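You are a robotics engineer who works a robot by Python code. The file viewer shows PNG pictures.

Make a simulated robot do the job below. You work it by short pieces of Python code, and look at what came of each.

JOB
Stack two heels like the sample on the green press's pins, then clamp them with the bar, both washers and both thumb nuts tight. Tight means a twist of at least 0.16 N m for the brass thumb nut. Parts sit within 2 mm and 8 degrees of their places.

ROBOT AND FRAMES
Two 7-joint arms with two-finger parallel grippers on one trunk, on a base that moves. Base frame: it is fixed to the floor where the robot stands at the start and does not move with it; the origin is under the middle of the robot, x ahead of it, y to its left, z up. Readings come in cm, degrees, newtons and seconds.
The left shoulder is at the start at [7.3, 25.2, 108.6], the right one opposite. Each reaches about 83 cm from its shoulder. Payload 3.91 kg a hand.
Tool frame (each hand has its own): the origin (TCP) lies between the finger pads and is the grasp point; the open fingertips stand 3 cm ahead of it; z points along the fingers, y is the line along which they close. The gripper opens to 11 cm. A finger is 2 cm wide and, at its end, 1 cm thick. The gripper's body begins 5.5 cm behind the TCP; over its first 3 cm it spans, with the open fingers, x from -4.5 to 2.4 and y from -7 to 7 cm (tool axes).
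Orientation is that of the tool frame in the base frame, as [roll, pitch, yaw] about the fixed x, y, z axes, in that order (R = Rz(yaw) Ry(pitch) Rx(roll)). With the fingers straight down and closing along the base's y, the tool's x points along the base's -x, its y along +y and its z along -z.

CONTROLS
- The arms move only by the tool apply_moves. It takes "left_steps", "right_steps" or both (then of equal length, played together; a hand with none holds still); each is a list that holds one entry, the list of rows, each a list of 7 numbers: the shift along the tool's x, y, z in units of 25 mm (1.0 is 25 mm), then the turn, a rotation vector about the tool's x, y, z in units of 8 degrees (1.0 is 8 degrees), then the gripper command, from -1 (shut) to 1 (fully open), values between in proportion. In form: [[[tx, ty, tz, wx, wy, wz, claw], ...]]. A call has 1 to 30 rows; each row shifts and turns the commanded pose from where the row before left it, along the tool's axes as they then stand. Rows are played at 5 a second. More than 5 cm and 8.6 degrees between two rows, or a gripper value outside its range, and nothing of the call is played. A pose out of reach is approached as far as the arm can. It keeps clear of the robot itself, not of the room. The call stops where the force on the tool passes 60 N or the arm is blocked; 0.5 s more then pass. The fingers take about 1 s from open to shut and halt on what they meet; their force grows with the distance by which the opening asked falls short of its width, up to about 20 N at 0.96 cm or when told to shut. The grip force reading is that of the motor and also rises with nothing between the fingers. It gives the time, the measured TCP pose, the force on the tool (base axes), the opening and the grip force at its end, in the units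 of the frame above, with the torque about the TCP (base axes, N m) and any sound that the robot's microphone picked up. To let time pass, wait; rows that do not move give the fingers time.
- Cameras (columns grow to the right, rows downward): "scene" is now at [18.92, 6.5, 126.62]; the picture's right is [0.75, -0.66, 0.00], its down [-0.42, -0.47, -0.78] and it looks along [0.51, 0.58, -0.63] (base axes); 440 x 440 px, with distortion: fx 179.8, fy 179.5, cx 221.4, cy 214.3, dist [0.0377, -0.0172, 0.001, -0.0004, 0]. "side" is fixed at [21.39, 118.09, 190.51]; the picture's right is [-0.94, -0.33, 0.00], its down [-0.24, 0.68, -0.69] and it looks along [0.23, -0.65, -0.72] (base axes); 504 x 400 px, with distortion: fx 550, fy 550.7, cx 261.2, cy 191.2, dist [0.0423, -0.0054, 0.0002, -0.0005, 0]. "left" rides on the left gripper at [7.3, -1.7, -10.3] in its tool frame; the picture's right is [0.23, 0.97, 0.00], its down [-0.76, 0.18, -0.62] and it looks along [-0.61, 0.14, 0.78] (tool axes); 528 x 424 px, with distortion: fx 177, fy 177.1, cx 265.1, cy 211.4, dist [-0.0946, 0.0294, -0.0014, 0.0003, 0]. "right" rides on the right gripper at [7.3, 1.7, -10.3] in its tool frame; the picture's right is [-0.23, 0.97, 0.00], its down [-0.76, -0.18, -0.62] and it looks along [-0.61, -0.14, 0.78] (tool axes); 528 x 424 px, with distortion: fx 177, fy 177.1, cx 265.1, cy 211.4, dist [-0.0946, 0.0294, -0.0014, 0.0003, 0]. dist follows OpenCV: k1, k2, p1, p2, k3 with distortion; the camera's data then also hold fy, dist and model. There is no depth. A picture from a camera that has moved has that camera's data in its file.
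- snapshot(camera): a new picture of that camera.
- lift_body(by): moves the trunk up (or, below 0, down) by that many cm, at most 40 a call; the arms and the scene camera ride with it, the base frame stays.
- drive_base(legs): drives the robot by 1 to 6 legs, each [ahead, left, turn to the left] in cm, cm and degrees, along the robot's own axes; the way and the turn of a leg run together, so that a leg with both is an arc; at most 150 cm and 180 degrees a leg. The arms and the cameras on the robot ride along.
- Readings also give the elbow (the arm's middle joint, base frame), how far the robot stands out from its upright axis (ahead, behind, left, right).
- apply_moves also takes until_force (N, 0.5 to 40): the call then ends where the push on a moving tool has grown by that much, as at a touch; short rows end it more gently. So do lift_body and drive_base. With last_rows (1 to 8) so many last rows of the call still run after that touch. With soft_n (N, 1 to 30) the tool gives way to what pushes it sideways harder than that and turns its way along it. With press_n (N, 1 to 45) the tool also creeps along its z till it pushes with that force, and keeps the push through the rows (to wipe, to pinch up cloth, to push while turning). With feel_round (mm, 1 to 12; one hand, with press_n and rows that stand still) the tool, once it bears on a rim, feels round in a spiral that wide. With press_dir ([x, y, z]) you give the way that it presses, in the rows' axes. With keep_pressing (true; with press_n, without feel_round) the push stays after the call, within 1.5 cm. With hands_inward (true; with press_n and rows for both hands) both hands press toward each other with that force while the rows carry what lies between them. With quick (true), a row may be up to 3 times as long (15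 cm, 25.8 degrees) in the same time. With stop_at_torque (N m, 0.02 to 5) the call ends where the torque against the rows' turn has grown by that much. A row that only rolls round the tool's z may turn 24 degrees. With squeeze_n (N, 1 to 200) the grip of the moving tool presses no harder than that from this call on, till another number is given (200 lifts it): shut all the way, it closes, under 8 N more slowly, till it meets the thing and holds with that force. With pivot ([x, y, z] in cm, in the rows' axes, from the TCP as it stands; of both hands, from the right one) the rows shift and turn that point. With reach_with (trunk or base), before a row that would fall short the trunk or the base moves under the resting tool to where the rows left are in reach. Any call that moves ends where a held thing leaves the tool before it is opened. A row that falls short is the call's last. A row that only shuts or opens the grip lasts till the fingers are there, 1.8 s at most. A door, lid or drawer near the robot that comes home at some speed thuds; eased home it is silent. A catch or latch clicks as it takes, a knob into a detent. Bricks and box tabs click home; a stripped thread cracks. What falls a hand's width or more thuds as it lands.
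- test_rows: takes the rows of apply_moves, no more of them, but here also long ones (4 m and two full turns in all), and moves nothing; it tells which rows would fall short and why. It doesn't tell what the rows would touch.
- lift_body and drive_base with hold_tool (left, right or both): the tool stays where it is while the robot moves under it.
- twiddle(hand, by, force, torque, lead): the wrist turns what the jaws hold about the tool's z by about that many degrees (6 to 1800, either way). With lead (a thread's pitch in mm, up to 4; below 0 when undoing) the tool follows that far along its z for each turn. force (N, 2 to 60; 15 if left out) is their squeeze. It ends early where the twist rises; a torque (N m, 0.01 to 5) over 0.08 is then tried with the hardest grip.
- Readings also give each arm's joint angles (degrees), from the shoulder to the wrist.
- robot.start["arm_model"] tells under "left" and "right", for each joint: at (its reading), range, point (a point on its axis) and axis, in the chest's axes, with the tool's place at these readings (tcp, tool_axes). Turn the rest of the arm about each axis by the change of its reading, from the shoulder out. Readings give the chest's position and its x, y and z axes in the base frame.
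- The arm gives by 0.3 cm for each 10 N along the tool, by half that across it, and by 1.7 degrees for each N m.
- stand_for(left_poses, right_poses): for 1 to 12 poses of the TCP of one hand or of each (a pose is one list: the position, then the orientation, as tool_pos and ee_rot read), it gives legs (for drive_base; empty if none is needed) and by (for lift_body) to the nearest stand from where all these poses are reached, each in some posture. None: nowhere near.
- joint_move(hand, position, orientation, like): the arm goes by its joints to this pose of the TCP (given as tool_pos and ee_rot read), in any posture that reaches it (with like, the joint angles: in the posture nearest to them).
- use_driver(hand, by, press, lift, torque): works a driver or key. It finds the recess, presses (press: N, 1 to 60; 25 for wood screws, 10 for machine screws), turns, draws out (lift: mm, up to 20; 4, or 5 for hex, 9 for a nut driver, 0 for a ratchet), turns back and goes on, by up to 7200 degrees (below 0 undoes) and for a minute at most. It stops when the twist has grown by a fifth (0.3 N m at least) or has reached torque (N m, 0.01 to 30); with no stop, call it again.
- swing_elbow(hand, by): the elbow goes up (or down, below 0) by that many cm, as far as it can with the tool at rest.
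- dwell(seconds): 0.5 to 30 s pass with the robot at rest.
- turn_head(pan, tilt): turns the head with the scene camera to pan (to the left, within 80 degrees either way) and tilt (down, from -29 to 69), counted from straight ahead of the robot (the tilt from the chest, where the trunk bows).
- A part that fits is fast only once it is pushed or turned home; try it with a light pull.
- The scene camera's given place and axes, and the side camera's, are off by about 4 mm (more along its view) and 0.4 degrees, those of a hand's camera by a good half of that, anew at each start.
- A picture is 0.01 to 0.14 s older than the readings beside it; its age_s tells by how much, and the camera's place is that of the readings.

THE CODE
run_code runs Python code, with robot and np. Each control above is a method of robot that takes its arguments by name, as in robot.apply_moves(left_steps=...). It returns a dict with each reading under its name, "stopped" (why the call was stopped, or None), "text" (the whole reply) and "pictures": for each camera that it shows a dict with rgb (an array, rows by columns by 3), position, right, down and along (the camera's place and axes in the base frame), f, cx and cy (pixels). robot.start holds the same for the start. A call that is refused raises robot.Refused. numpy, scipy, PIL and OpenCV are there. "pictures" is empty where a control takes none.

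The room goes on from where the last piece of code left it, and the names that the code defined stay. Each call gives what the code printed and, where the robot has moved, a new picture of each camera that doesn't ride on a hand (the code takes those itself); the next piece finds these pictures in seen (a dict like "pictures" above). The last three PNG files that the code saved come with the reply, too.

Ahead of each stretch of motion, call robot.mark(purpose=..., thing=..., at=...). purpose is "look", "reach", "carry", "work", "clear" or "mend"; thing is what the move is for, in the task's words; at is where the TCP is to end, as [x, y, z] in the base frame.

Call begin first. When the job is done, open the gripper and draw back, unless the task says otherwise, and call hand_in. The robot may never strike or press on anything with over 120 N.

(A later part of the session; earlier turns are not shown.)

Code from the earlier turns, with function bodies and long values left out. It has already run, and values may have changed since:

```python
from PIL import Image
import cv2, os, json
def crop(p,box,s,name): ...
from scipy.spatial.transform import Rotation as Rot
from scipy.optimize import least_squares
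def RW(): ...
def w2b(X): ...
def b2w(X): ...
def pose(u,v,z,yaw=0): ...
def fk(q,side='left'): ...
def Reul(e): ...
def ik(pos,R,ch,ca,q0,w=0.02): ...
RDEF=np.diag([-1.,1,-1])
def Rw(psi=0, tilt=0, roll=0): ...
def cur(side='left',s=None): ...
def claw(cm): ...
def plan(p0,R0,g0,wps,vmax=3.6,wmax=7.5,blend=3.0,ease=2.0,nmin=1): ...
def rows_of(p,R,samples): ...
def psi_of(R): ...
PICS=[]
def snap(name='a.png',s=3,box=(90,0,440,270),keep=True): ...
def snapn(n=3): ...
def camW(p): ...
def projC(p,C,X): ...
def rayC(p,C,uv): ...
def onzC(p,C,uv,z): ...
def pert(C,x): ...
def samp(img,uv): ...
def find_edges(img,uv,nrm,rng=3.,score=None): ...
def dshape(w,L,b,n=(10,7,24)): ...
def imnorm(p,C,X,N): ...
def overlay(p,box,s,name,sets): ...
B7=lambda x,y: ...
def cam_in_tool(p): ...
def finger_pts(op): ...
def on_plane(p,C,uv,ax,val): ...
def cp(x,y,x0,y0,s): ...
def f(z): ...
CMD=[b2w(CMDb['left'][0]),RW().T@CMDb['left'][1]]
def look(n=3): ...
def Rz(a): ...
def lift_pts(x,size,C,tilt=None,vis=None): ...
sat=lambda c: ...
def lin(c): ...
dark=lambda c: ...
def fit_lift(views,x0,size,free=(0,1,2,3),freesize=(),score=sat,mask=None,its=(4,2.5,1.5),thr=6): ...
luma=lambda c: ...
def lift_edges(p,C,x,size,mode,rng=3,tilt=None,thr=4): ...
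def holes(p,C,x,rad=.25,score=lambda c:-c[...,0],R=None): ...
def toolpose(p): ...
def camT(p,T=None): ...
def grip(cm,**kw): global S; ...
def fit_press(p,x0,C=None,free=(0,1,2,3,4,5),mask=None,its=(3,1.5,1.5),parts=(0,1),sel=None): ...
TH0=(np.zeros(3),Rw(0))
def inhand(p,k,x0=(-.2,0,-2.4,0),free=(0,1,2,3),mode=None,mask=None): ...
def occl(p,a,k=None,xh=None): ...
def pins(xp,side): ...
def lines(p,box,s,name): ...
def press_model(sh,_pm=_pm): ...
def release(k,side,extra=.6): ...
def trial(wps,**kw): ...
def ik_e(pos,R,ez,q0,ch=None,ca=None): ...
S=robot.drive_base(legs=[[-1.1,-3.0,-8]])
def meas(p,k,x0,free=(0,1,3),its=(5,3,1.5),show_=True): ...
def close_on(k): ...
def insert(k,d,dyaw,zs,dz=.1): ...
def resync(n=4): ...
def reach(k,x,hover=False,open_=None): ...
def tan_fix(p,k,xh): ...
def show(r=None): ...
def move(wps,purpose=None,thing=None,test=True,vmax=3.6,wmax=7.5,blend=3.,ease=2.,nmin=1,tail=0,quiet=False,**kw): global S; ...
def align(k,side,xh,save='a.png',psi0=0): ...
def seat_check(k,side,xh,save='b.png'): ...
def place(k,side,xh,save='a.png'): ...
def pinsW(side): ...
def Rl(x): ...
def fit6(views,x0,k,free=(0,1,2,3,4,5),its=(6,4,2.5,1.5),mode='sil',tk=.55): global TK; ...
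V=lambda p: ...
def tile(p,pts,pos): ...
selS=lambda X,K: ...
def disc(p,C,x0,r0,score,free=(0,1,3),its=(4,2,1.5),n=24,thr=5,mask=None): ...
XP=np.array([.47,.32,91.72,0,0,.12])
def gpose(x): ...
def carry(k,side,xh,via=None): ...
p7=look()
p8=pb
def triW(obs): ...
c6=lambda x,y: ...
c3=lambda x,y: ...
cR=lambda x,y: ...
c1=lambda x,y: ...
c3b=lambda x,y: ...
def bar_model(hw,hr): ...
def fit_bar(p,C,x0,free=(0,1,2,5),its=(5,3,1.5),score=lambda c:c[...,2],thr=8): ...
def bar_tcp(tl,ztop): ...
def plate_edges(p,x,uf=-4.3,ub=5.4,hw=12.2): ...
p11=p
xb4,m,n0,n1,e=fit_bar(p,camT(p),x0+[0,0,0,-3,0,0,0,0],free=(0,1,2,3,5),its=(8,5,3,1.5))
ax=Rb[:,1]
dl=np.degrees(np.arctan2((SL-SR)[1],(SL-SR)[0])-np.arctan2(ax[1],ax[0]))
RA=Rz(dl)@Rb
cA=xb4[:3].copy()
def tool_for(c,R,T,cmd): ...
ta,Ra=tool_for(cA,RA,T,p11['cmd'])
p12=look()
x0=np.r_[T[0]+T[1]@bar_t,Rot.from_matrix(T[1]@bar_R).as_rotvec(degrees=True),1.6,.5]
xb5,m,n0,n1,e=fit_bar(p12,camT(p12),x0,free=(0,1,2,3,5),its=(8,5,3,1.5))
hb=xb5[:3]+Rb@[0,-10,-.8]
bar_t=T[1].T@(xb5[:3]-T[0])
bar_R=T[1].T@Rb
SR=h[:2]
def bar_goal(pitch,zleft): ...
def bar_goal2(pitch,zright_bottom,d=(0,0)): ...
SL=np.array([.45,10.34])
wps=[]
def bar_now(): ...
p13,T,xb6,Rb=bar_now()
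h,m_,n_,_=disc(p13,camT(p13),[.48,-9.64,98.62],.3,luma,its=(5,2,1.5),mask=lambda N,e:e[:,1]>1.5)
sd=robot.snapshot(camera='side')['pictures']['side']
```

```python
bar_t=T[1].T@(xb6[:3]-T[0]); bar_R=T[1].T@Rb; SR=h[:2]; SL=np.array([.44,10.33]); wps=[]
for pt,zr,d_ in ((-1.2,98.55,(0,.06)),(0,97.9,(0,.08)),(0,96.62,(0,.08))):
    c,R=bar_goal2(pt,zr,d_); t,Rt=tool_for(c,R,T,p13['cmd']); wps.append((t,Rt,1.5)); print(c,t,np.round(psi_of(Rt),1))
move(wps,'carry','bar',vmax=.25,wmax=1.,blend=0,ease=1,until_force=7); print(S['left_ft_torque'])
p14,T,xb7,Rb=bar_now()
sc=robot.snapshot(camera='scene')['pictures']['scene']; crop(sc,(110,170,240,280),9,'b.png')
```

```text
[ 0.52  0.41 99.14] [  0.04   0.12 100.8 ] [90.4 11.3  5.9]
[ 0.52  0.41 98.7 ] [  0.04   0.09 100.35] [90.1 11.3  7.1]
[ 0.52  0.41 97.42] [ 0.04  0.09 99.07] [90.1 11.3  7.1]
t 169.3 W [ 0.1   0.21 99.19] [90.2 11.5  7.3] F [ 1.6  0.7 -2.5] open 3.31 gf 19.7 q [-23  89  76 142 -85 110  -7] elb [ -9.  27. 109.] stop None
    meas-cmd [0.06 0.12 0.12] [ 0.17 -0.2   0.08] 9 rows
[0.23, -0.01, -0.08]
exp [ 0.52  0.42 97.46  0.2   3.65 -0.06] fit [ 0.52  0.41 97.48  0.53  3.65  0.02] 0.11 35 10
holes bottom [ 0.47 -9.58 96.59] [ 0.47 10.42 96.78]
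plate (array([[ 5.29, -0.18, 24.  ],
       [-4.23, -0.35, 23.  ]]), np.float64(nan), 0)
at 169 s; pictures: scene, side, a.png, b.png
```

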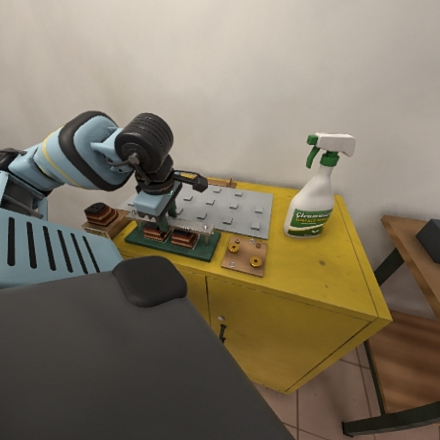

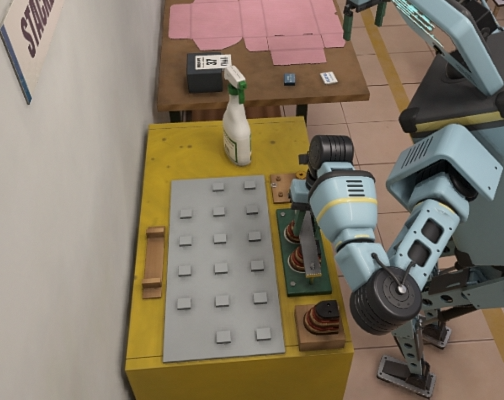

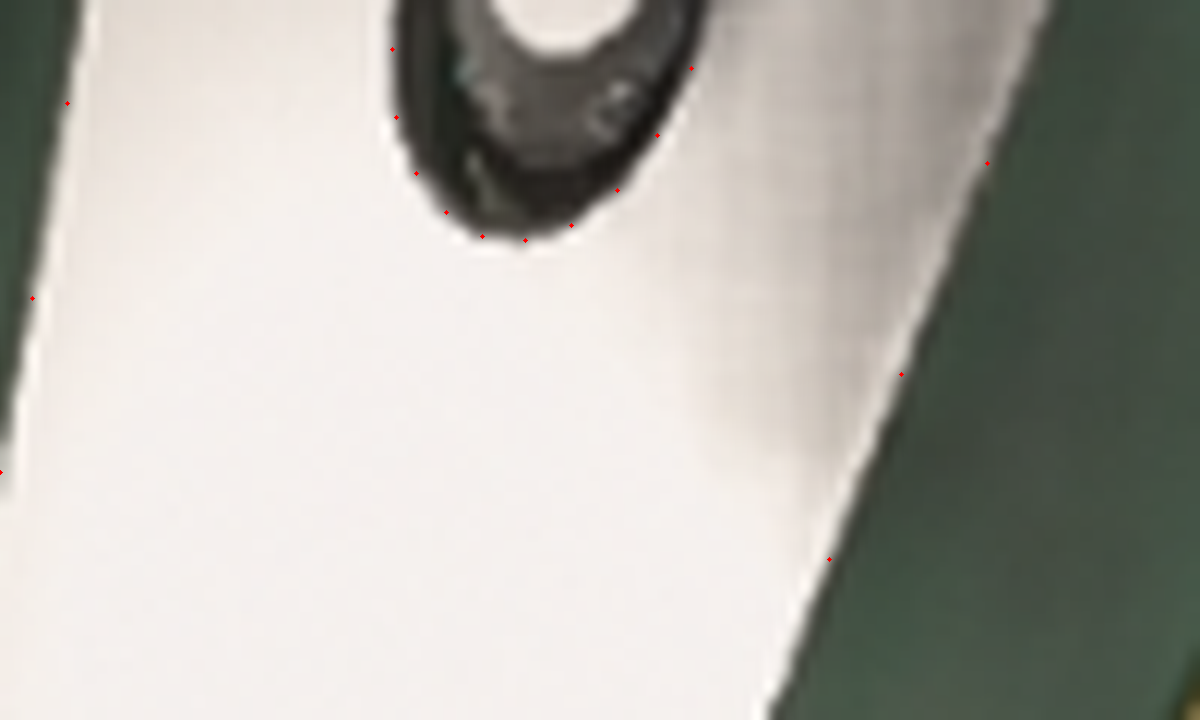

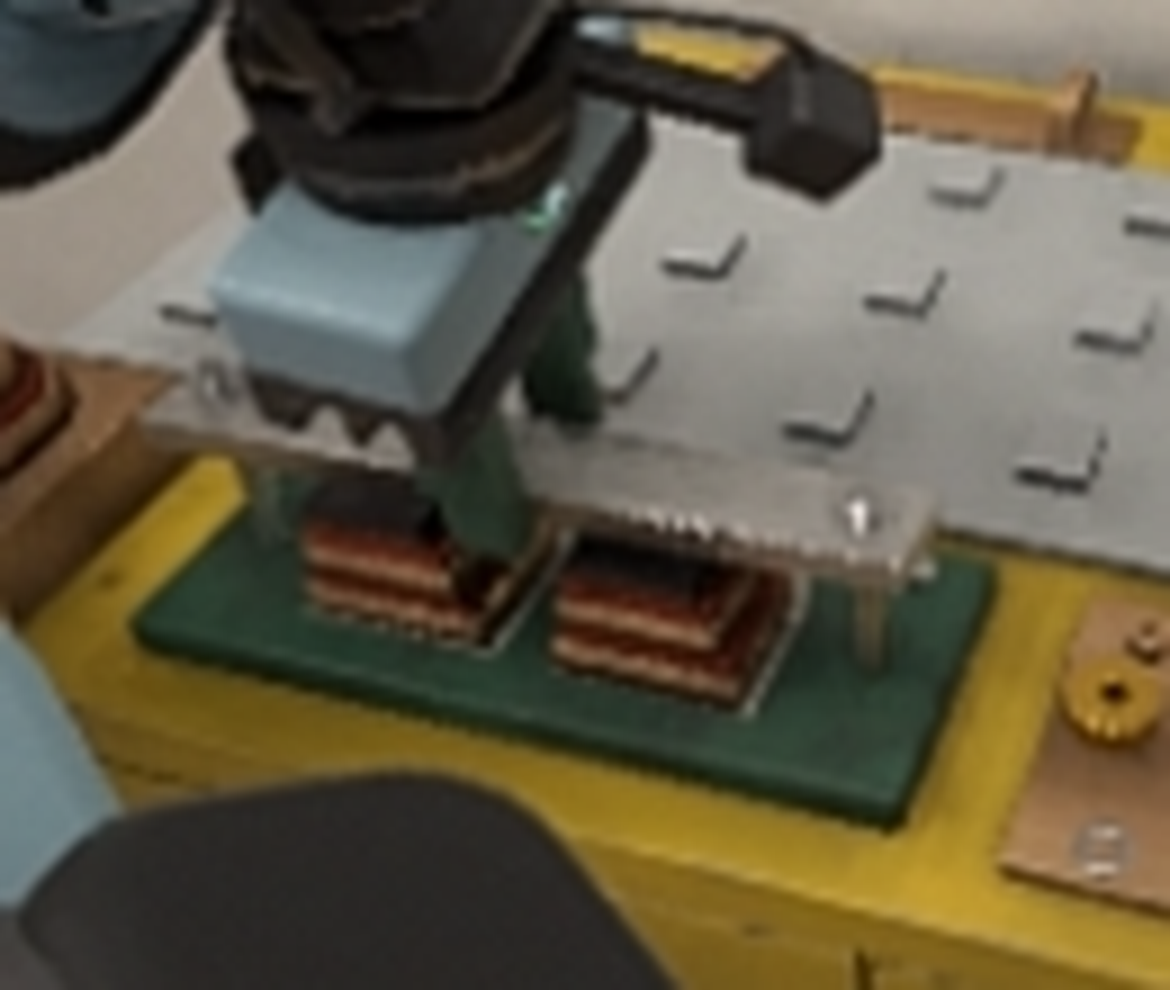

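```python
robot.mark(purpose='clear',thing='bar',at=[float(v) for v in np.round(w2b(CMD[0]),1)]); grip(4.5)
p15=look()
def rectC(p,z,ur,vr,s):
    us=np.arange(ur[1],ur[0],-1/s); vs=np.arange(vr[1],vr[0],-1/s); U,V_=np.meshgrid(us,vs,indexing='ij')
    uv=projC(p,camT(p),np.c_[U.ravel(),V_.ravel(),np.full(U.size,z)]).astype(np.float32)
    im=cv2.remap(p['rgb'],uv[:,0].reshape(U.shape),uv[:,1].reshape(U.shape),cv2.INTER_CUBIC)
    for u in range(int(np.ceil(ur[0])),int(ur[1])+1):
        for v in range(int(np.ceil(vr[0])),int(vr[1])+1):
            cv2.circle(im,(int(round((vr[1]-v)*s)),int(round((ur[1]-u)*s))),2 if u%5==0 and v%5==0 else 1,(0,0,255),-1)
    return im
iH=[i for i,q in enumerate(PICS) if np.linalg.norm(q['cmd'][0]-[-.3,-3.7,100])<.8 and abs(psi_of(q['cmd'][1])[0])<5][-1]; pH=PICS[iH]
Image.fromarray(np.hstack([rectC(q,91.1,(-6,9),(-26,-13),40) for q in (PICS[0],pH,p7)])).save('a.png')
crop(pH,(0,40,200,210),7,'b.png'); crop(p7,(220,0,420,130),7,'c.png')
```

```text
t 170.2 W [ 0.11  0.22 99.24] [90.3 11.4  7.4] F [ 0.   0.3 -0.1] open 4.52 gf 0.1 q [-23  89  76 142 -85 110  -7] elb [ -9.  27. 109.] stop None
at 170 s; pictures: scene, side, a.png, b.png, c.png
```

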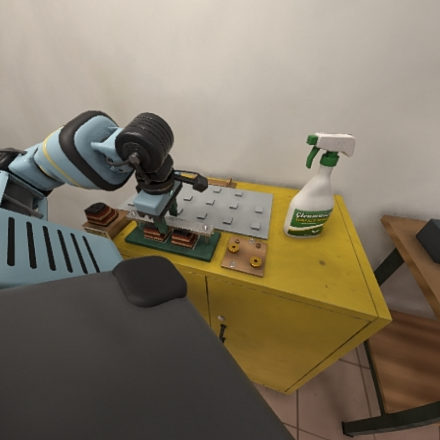

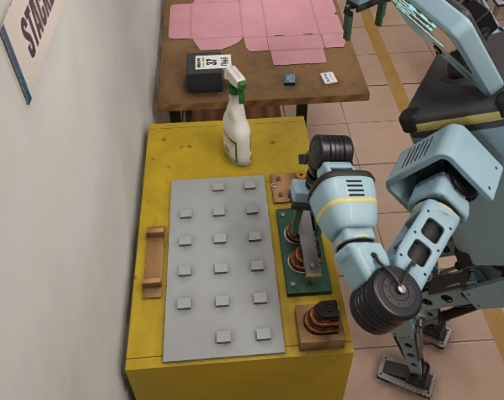

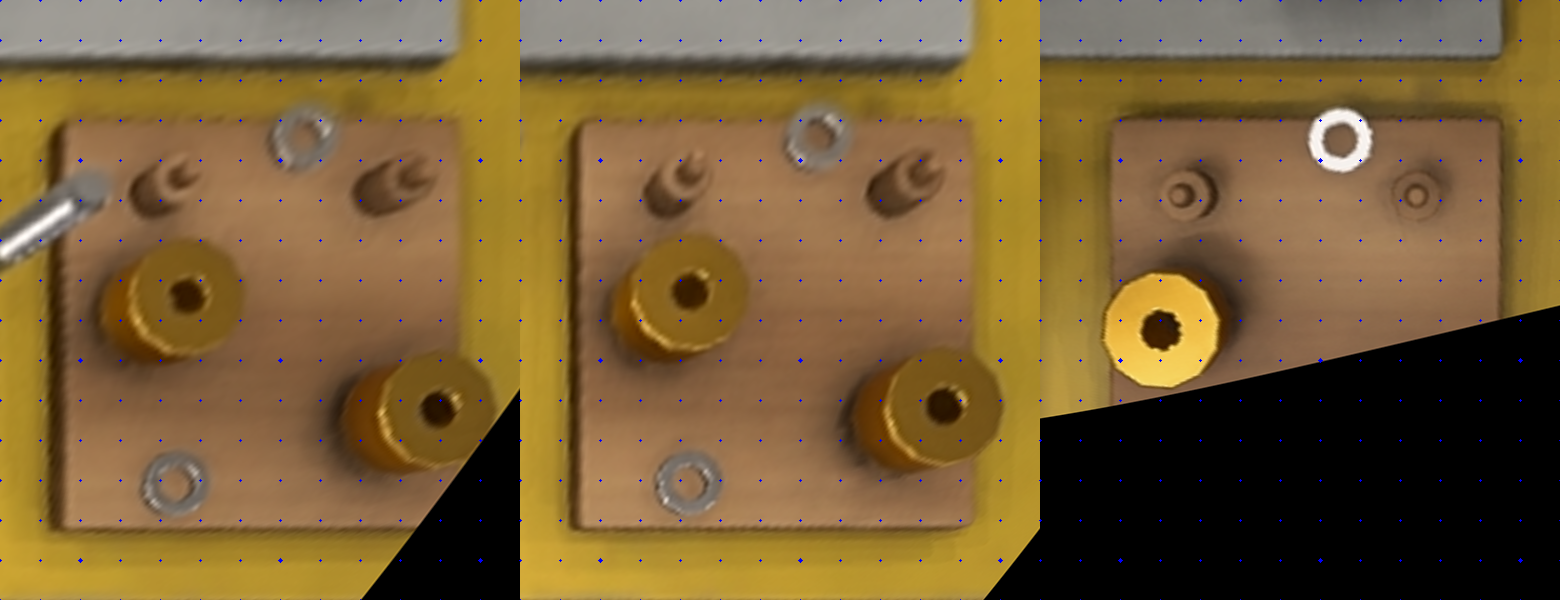

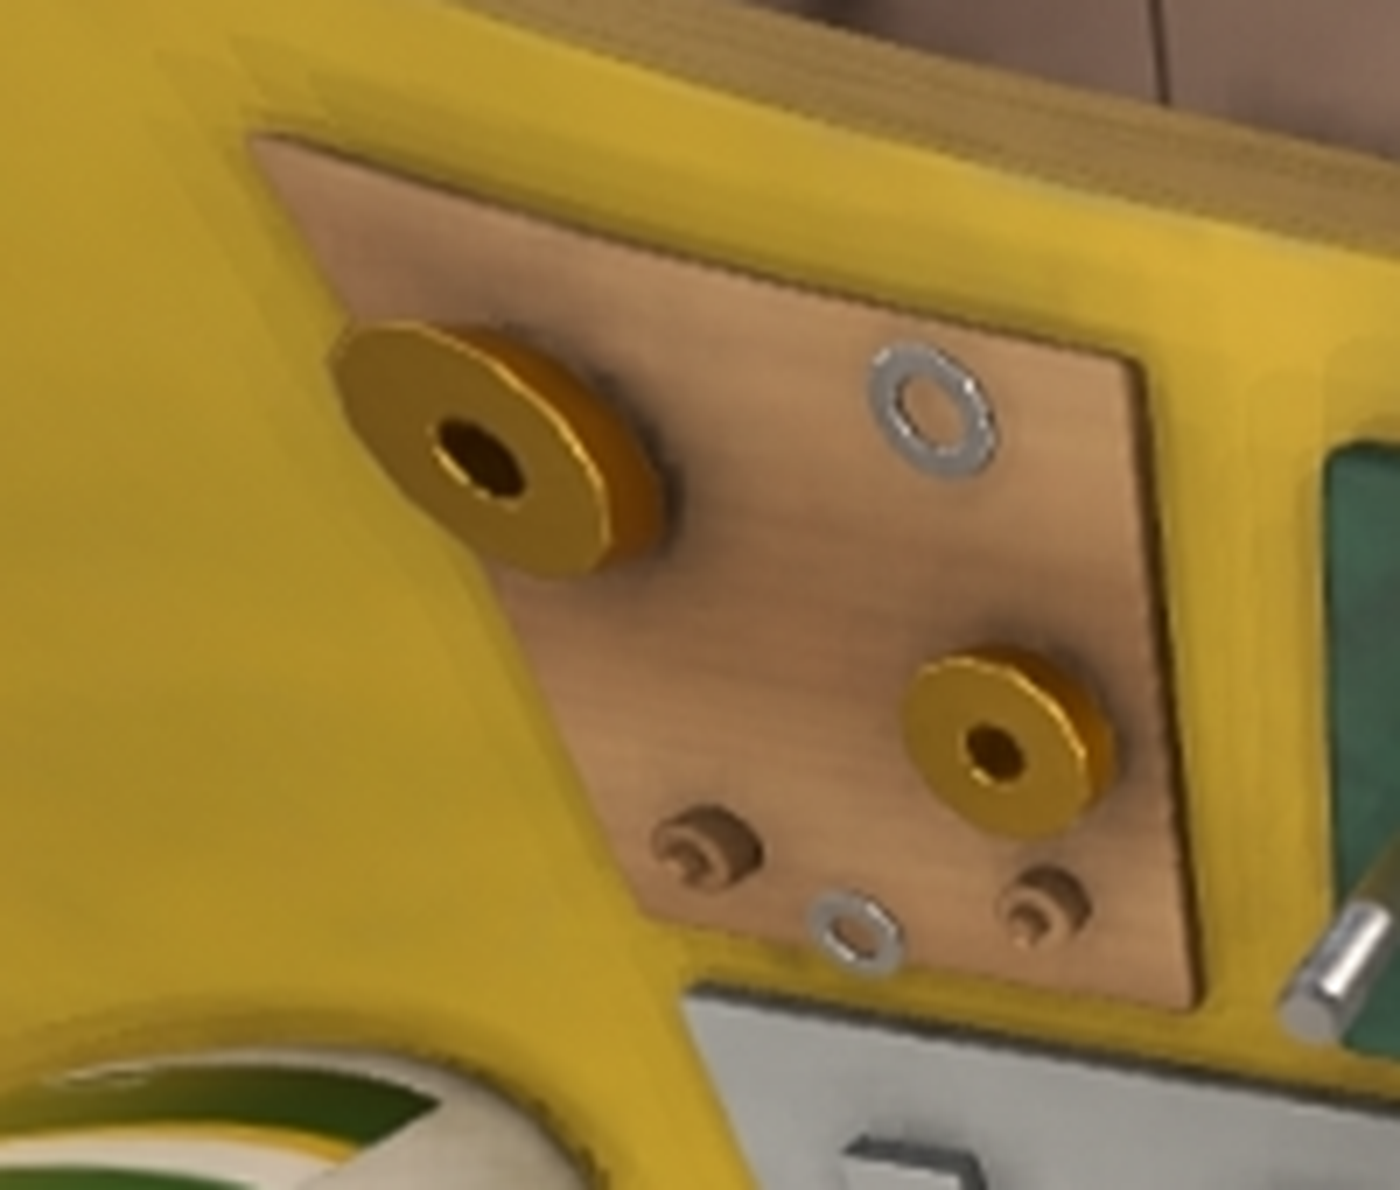

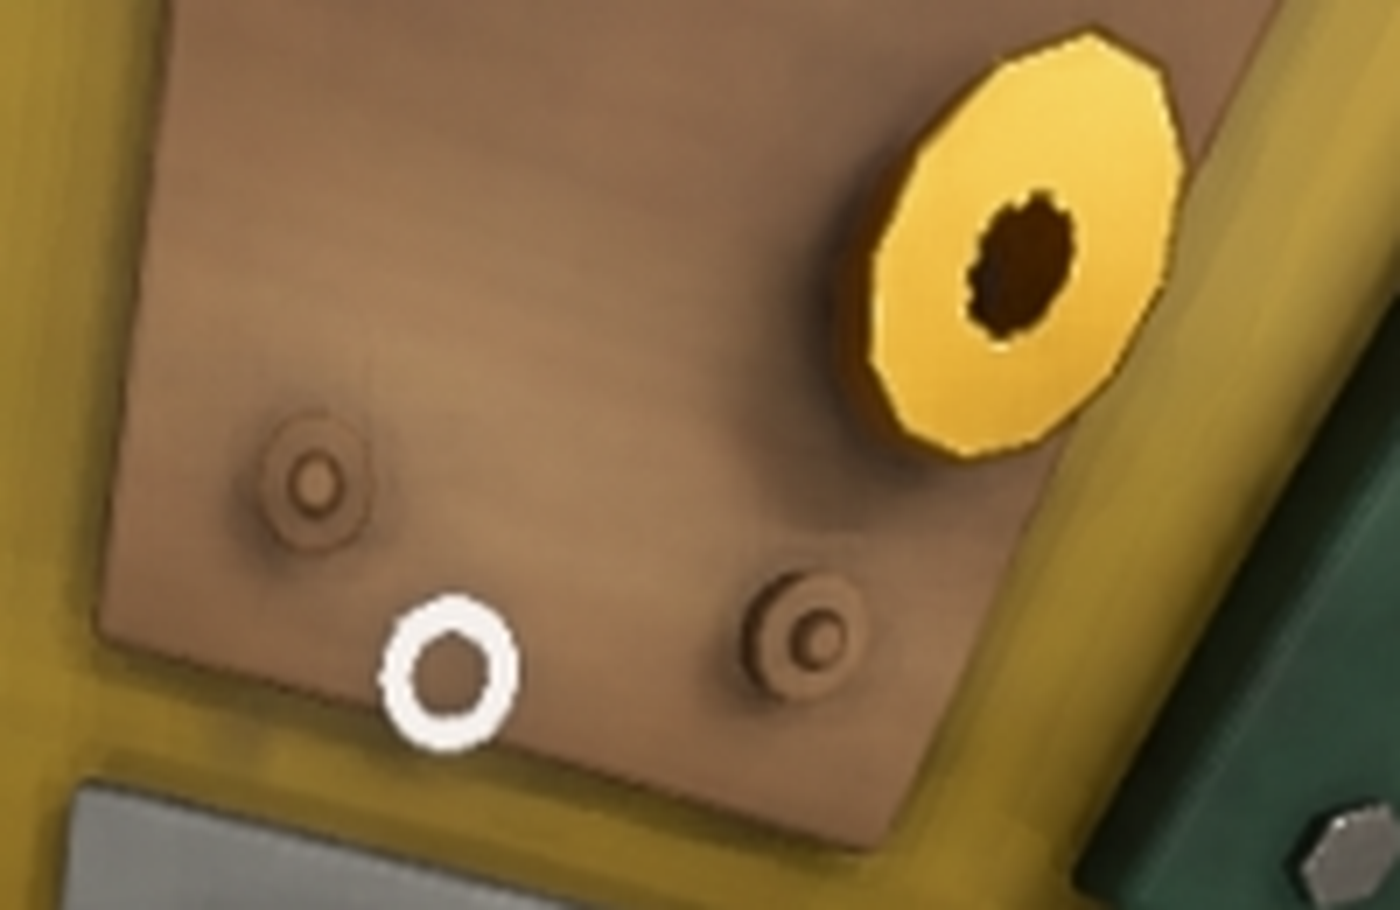

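```python
g0=CMD[0].copy(); z0=CMD[1][:,2]; OFF=np.array([.08,.12,.12])
W1=np.array([-3.05,-17.2,91.1])
move([(g0-4.2*z0,CMD[1],4.5),([-2.5,-12,103.3],Rw(20),2.6),(np.r_[W1[:2]-OFF[:2],100.5],Rw(0),2.6),(np.r_[W1[:2]-OFF[:2],95.8],Rw(0),2.6)],'reach','washer',blend=2,vmax=2.6,wmax=8,ease=2)
p16=look(); crop(p16,(130,60,400,260),5,'a.png')
grey=lambda c:c[...,2]
def washer_fit(p,C,x0,free=(0,1,2),ro=.8,ri=.42,its=(4,2,1.2),score=grey,mask=None,n=28):
    a=np.linspace(0,2*np.pi,n,endpoint=False); N=np.c_[np.cos(a),np.sin(a),0*a]; h=np.r_[x0,ro,ri].astype(float); free=list(free)
    def M(h): return np.r_[h[:3]+h[3]*N,h[:3]+h[4]*N]
    for rng in its:
        uv,nn=imnorm(p,C,M(h),np.r_[N,-N]); e,st=find_edges(p['rgbf'],uv,nn,rng,score); ok=st>4
        if mask is not None: ok&=mask(np.r_[N,-N],np.r_[[0]*n,[1]*n],e)
        def f(z):
            h_=h.copy(); h_[free]=z; return ((projC(p,C,M(h_))-e)*nn).sum(1)[ok]
        s=least_squares(f,h[free],loss='cauchy',f_scale=.3); h[free]=s.x
    return h,np.median(abs(s.fun)),ok.sum(),e[ok]
for q,x0 in ((p16,W1),(pH,W1),(PICS[0],W1),(p7,[5.5,-20.5,91.1]),(p8,[5.5,-20.5,91.1]),(pH,[5.5,-20.5,91.1])):
    h,m,n,e=washer_fit(q,camT(q),x0,free=(0,1,3,4)); print(h,round(m,2),n,camT(q)[0])
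```

```text
t 174.1 W [ -3.04 -17.2   95.77] [0.3 0.1 0. ] F [0.2 0.2 0.3] open 2.56 gf 0.0 q [-36 121  76 133 -77  87 -76] elb [  1.  13. 116.] stop None
    meas-cmd [ 0.09  0.12 -0.03] [ 0.   -0.1   0.33] 17 rows
[ -3.13 -17.3   91.1    0.79   0.44] 0.09 56 [-10.04 -18.76 105.9 ]
[ -3.1  -17.15  91.1    0.73   0.52] 0.24 56 [ -7.2   -5.14 110.18]
[ -3.15 -17.38  91.1    0.76   0.47] 0.26 55 [ -7.68   2.36 115.01]
[  5.51 -20.5   91.1    0.78   0.44] 0.09 56 [  4.54 -22.22 107.54]
[  5.47 -20.5   91.1    0.78   0.44] 0.08 56 [  4.5  -22.17 104.86]
[  5.6  -20.47  91.1    0.81   0.41] 0.15 56 [ -7.2   -5.14 110.18]
at 174 s; pictures: scene, side, a.png
```

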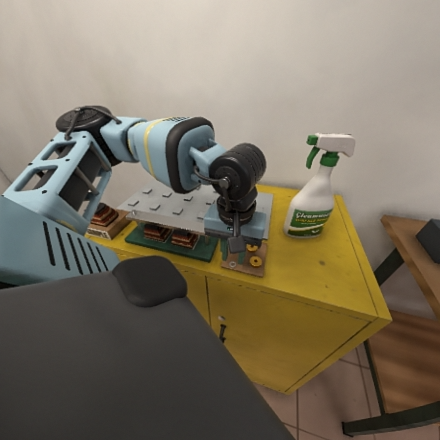

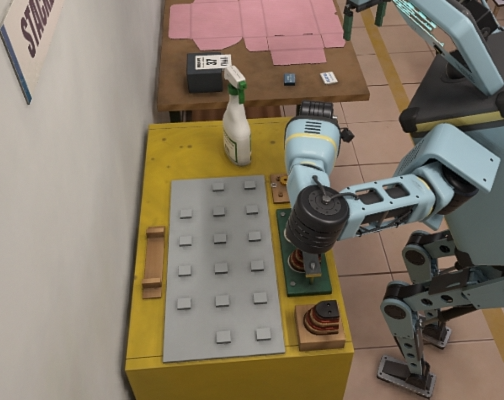

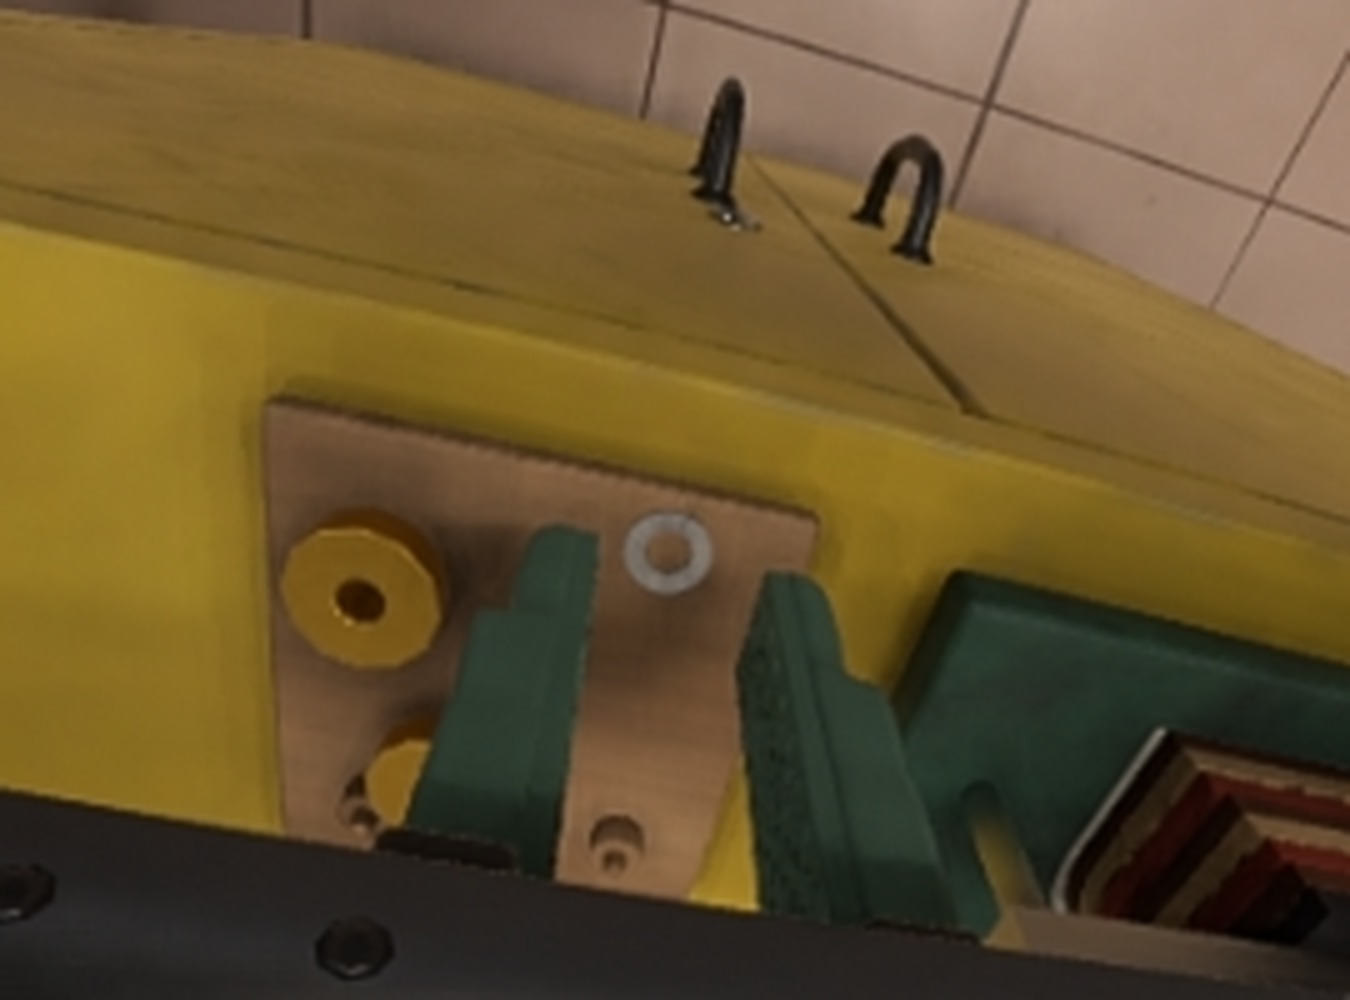

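```python
T=toolpose(p16); d=np.array([-3.11,-17.3])-T[0][:2]; print(d); tg=np.r_[CMD[0][:2]+d,93.6]
move([(tg+[0,0,1],Rw(-.3),2.6),(tg,Rw(-.3),2.6)],'reach','washer',vmax=.25,ease=.5,blend=0,until_force=2.5)
print(S['left_ft_torque'])
pa=look(); ha,m,n,e=washer_fit(pa,camT(pa,TH0),[0,0,-2.85],ro=.79,ri=.44); print('washer in hand frame',ha,m,n,toolpose(pa)[0])
crop(pa,(200,130,330,220),9,'a.png')
```

```text
[ 0.01 -0.05]
t 176.1 W [ -3.01 -17.34  93.75] [-0.3  0.1 -0. ] F [ 0.9 -0.1  1.8] open 2.53 gf 0.0 q [-38 121  75 133 -80  85 -76] elb [  2.  13. 115.] stop None
    meas-cmd [0.11 0.03 0.15] [-0.   -0.1   0.03] 9 rows
[-0.02, -0.01, -0.03]
washer in hand frame [-0.05  0.07 -2.64  0.79  0.44] 0.1725641148058319 56 [ -3.12 -17.39  93.74]
at 176 s; pictures: scene, side, a.png
```

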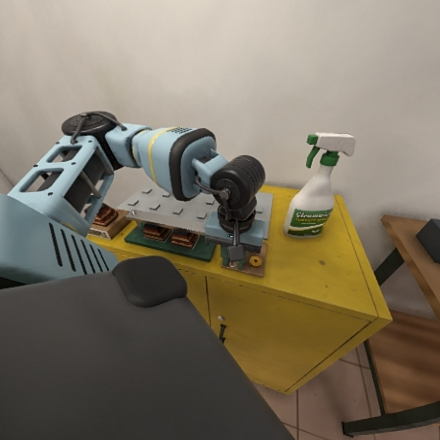

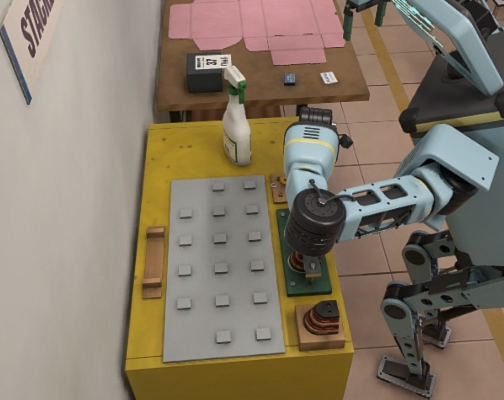

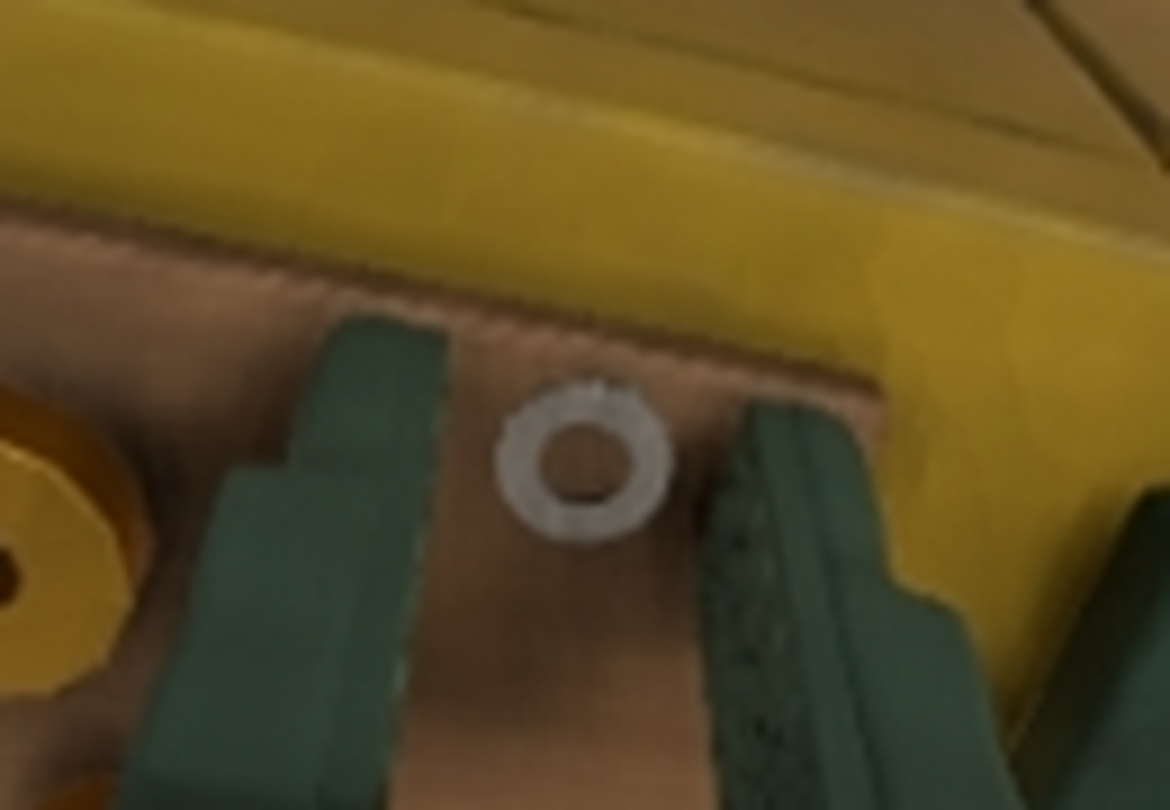

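```python
robot.mark(purpose='reach',thing='washer',at=[float(v) for v in np.round(w2b(CMD[0]),1)]); grip(.4); print(S['left_mean force'] if 'left_mean force' in S else '')
pb=look(); hb,m,n,e=washer_fit(pb,camT(pb,TH0),[0,0,-2.64],ro=.79,ri=.44); print(hb,m,n)
hb,m,n,e=washer_fit(pb,camT(pb,TH0),[0,0,-2.66],free=(0,1,3,4),ro=.79,ri=.44); print(hb,m,n)
overlay(pb,(220,140,310,210),12,'a.png',[(e,(255,0,0))])
g0=CMD[0].copy()
print(trial([([g0[0],g0[1],101.5],Rw(0),.4),([-2.5,-8,103.3],Rw(0),.4),([.45,10.2,103],Rw(0),.4),([.45,10.2,100.2],Rw(0),.4)],blend=2,vmax=2.8))
```

```text
t 176.7 W [ -3.03 -17.31  93.75] [-0.3  0.1 -0.1] F [0.7 1.6 3.9] open 1.46 gf 19.9 q [-38 121  75 133 -80  85 -76] elb [  2.  13. 115.] stop None
[0.09, 0.58, 2.91]
[ 0.01  0.02 -2.7   0.79  0.44] 0.2018302441940394 48
[-0.02  0.02 -2.66  0.81  0.43] 0.13968907897804111 48
(16, 'every row is in reach')
at 177 s; pictures: scene, side, a.png
```

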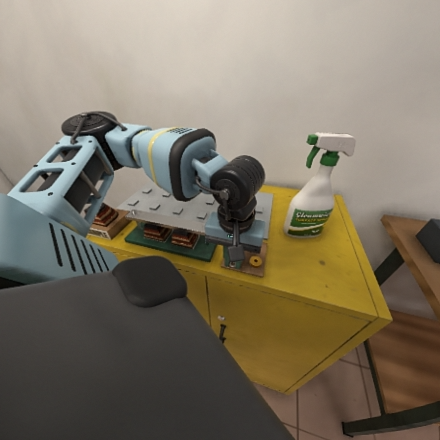

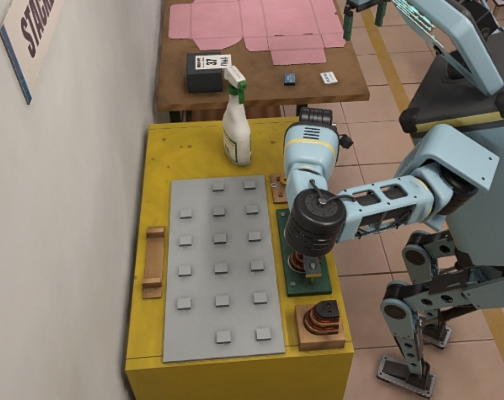

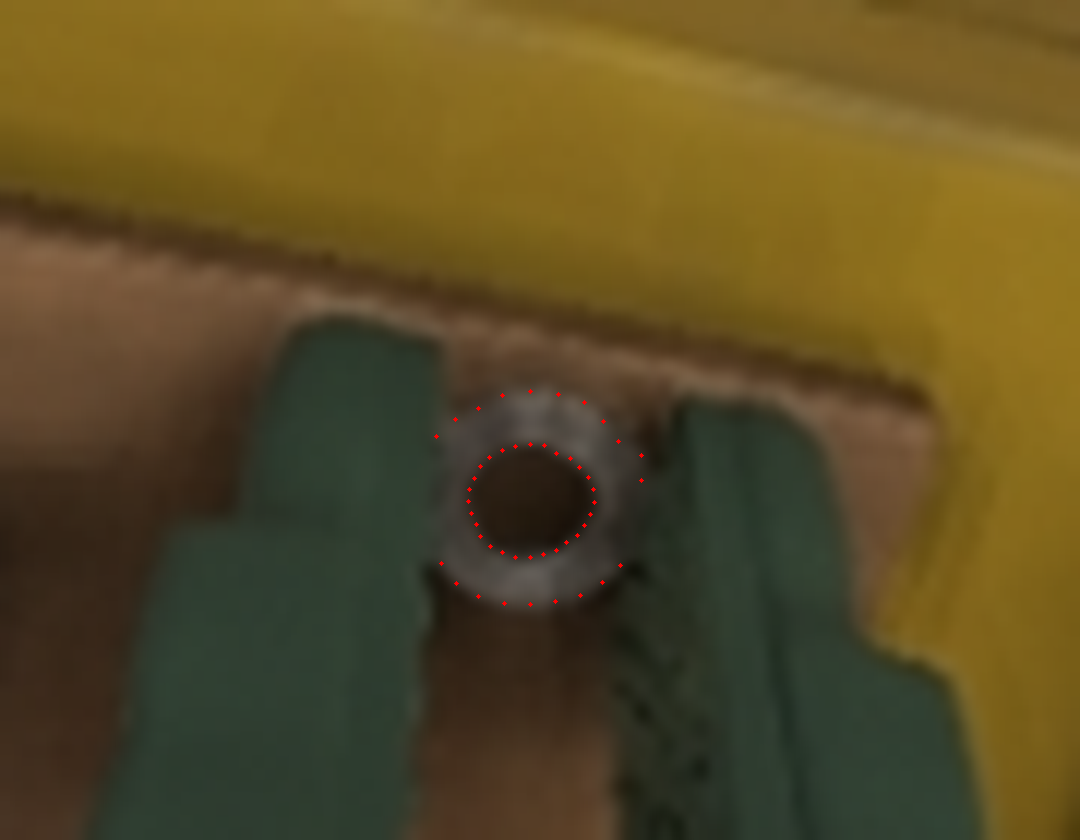

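```python
hw_=np.array([-.01,.02,-2.66])
tg=np.array([.45,10.33,102.0])-[hw_[0],hw_[1],0]-OFF*[1,1,.5]
move([([g0[0],g0[1],101.8],Rw(0),.4),([-2.3,-9,103.3],Rw(0),.4),(tg+[0,-2,.8],Rw(-.3),.4),(tg,Rw(-.3),.4)],'carry','washer',blend=2,vmax=2.8,ease=3,tail=1)
p17=look(); xp,m,n,ep=fit_press(p17,XP,mask=lambda p,a:occl(p,a),parts=(1,),free=(0,1,2,5),sel=lambda X,K:(X[:,2]<-1)|(X[:,0]<-2)); print(xp,m,n)
T=toolpose(p17); print(T[0],CMD[0])
crop(p17,(60,40,440,260),4,'a.png'); C=camT(p17)
overlay(p17,(230,140,300,200),16,'b.png',[(projC(p17,C,np.array([.45,10.33,98.62])+.3*np.c_[np.cos(np.arange(12)*np.pi/6),np.sin(np.arange(12)*np.pi/6),np.zeros(12)]),(255,0,0))])
```

```text
t 180.3 W [  0.42  10.2  102.23] [-0.2  0.   0. ] F [-0.5 -0.1 -0.7] open 1.46 gf 20.3 q [ -43   72  103  129  -75  115 -124] elb [-17.  32. 107.] stop None
    meas-cmd [0.04 0.01 0.29] [ 0.   -0.    0.13] 17 rows
[ 0.5   0.4  91.9   0.    0.    0.04] 0.06305535656431392 28
[  0.4   10.17 102.08] [  0.38  10.19 101.94]
at 180 s; pictures: scene, side, a.png, b.png
```

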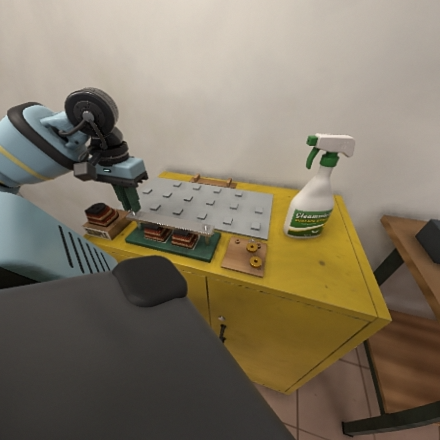

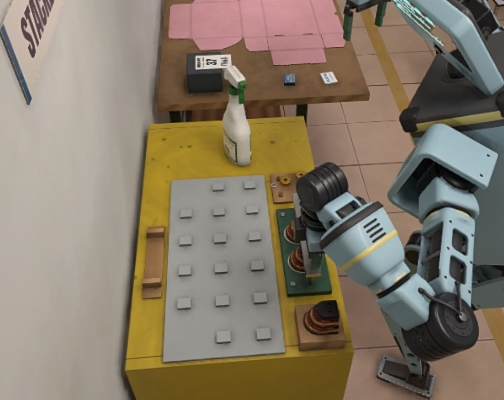

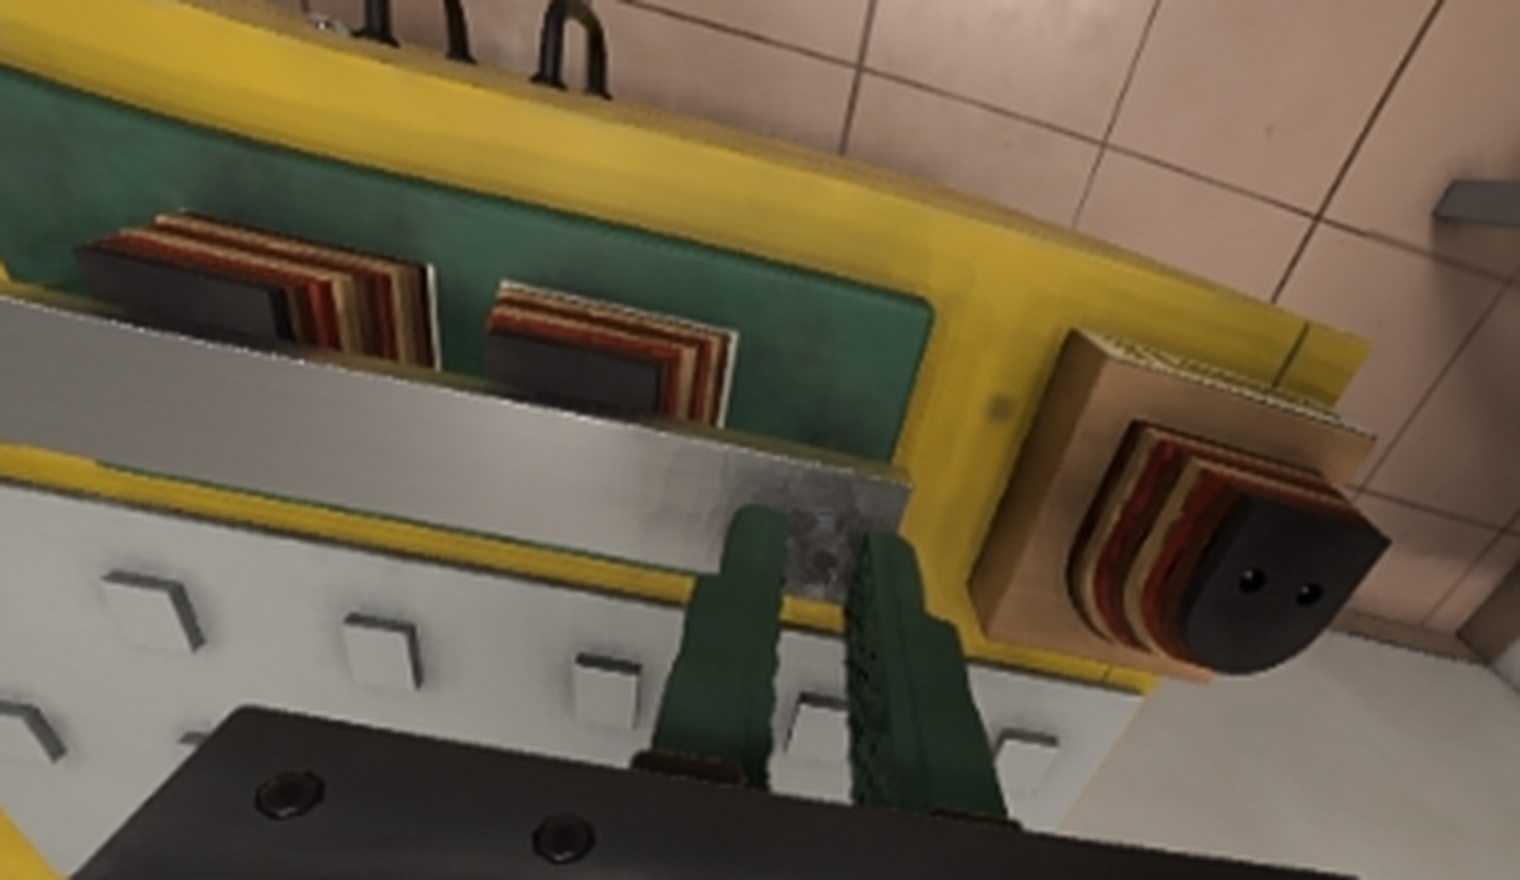

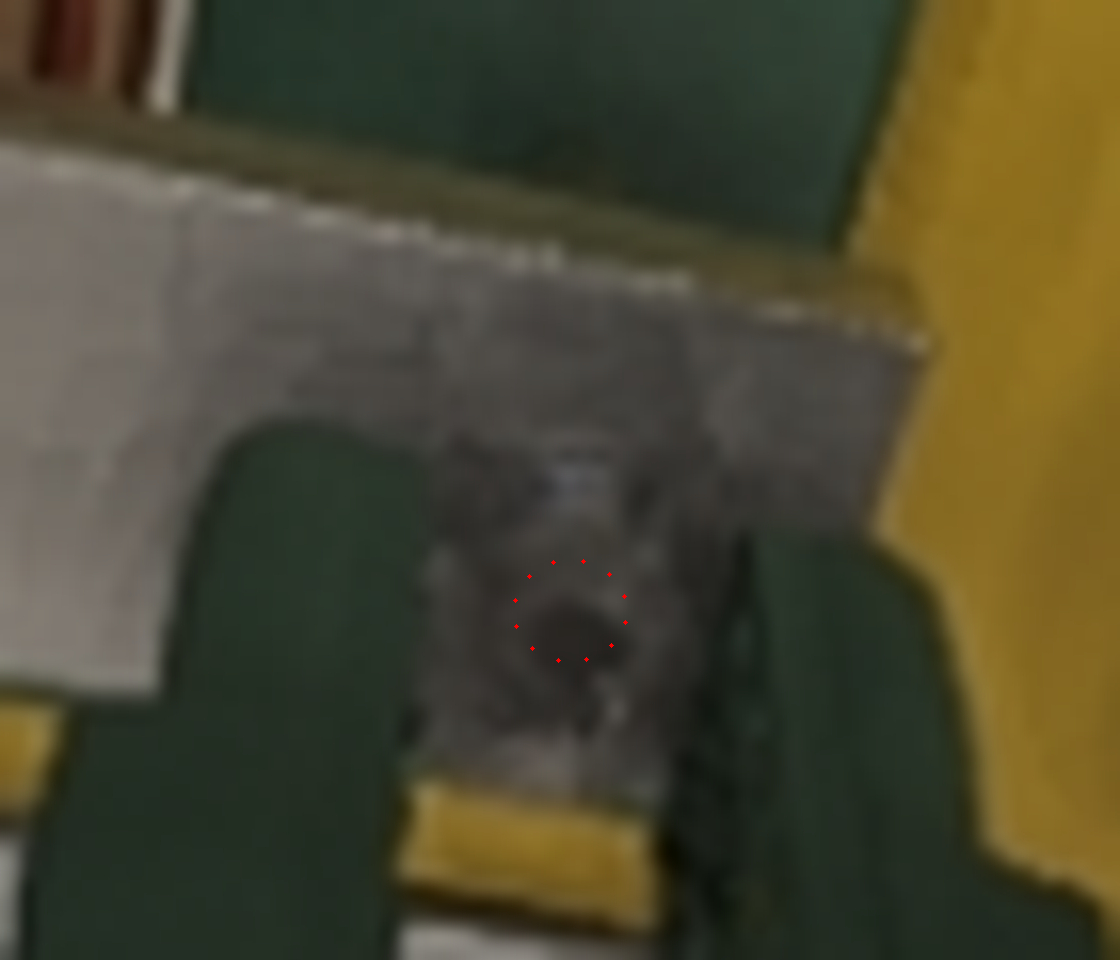

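```python
p17=look(12); C=camT(p17); T=toolpose(p17)
circ=lambda c,r,n=16:np.array(c,float)+r*np.c_[np.cos(np.arange(n)*2*np.pi/n),np.sin(np.arange(n)*2*np.pi/n),np.zeros(n)]
def enh(p,box,s,name,sets,lo=None,hi=None):
    q=dict(p); sub=p['rgbf'][box[1]:box[3],box[0]:box[2]]; lo=np.percentile(sub,2) if lo is None else lo; hi=np.percentile(sub,92) if hi is None else hi
    q['rgb']=np.clip((p['rgbf']-lo)/(hi-lo)*255,0,255).astype(np.uint8); overlay(q,box,s,name,sets)
selL=lambda X,K:(X[:,2]<-1)|((K==1)&(X[:,0]<-1.5)&(X[:,1]>0))|((K==0)&(X[:,0]<-1.2)&((np.abs(X[:,1]-7.12)<.02)|(np.abs(X[:,1]+.88)<.02)))|((K==0)&(X[:,0]<-2.45)&(X[:,1]>1))
for fr in ((0,1,2,5),(0,1,5)):
    xp,m,n,ep=fit_press(p17,XP,mask=occl,parts=(0,1),free=fr,sel=selL); print(xp,m,n,'stud',xp[:3]+Rz(xp[5])@[0,10,6.9])
print('washer',T[0]+T[1]@RDEF.T@hw_)
# the bar's own edges
t=np.arange(-6,8,.5); X=np.c_[np.full(len(t),2.05),t,np.full(len(t),97.35)]; a,nn=imnorm(p17,C,X,np.tile([1.,0,0],(len(t),1))); e,st=find_edges(p17['rgbf'],a,nn,3,lambda c:c[...,2]); print('bar far edge',np.median(onzC(p17,C,e,97.35)[:,0]))
print('bar corner',onzC(p17,C,cp(932,345,230,140,16),97.35))
enh(p17,(245,155,287,197),22,'a.png',[(projC(p17,camT(p17,TH0),np.r_[circ(hw_,.8),circ(hw_,.43)]),(0,255,0)),(projC(p17,C,circ(xp[:3]+[0,10,6.9],.3)),(255,0,0))],35,100)
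enh(p17,(245,155,287,197),22,'b.png',[],35,100)
overlay(p17,(60,40,310,180),6,'c.png',[(ep,(255,0,0))])
```

```text
[ 0.56  0.34 91.48  0.    0.    0.04] 0.06502576049806133 41 stud [ 0.55 10.34 98.38]
[ 0.52  0.35 91.72  0.    0.    0.06] 0.10767783388291571 41 stud [ 0.51 10.35 98.62]
washer [ 0.39 10.2  99.42]
bar far edge 2.2917153541477226
bar corner [[-0.94 12.05 97.35]]
at 180 s; pictures: a.png, b.png, c.png
```

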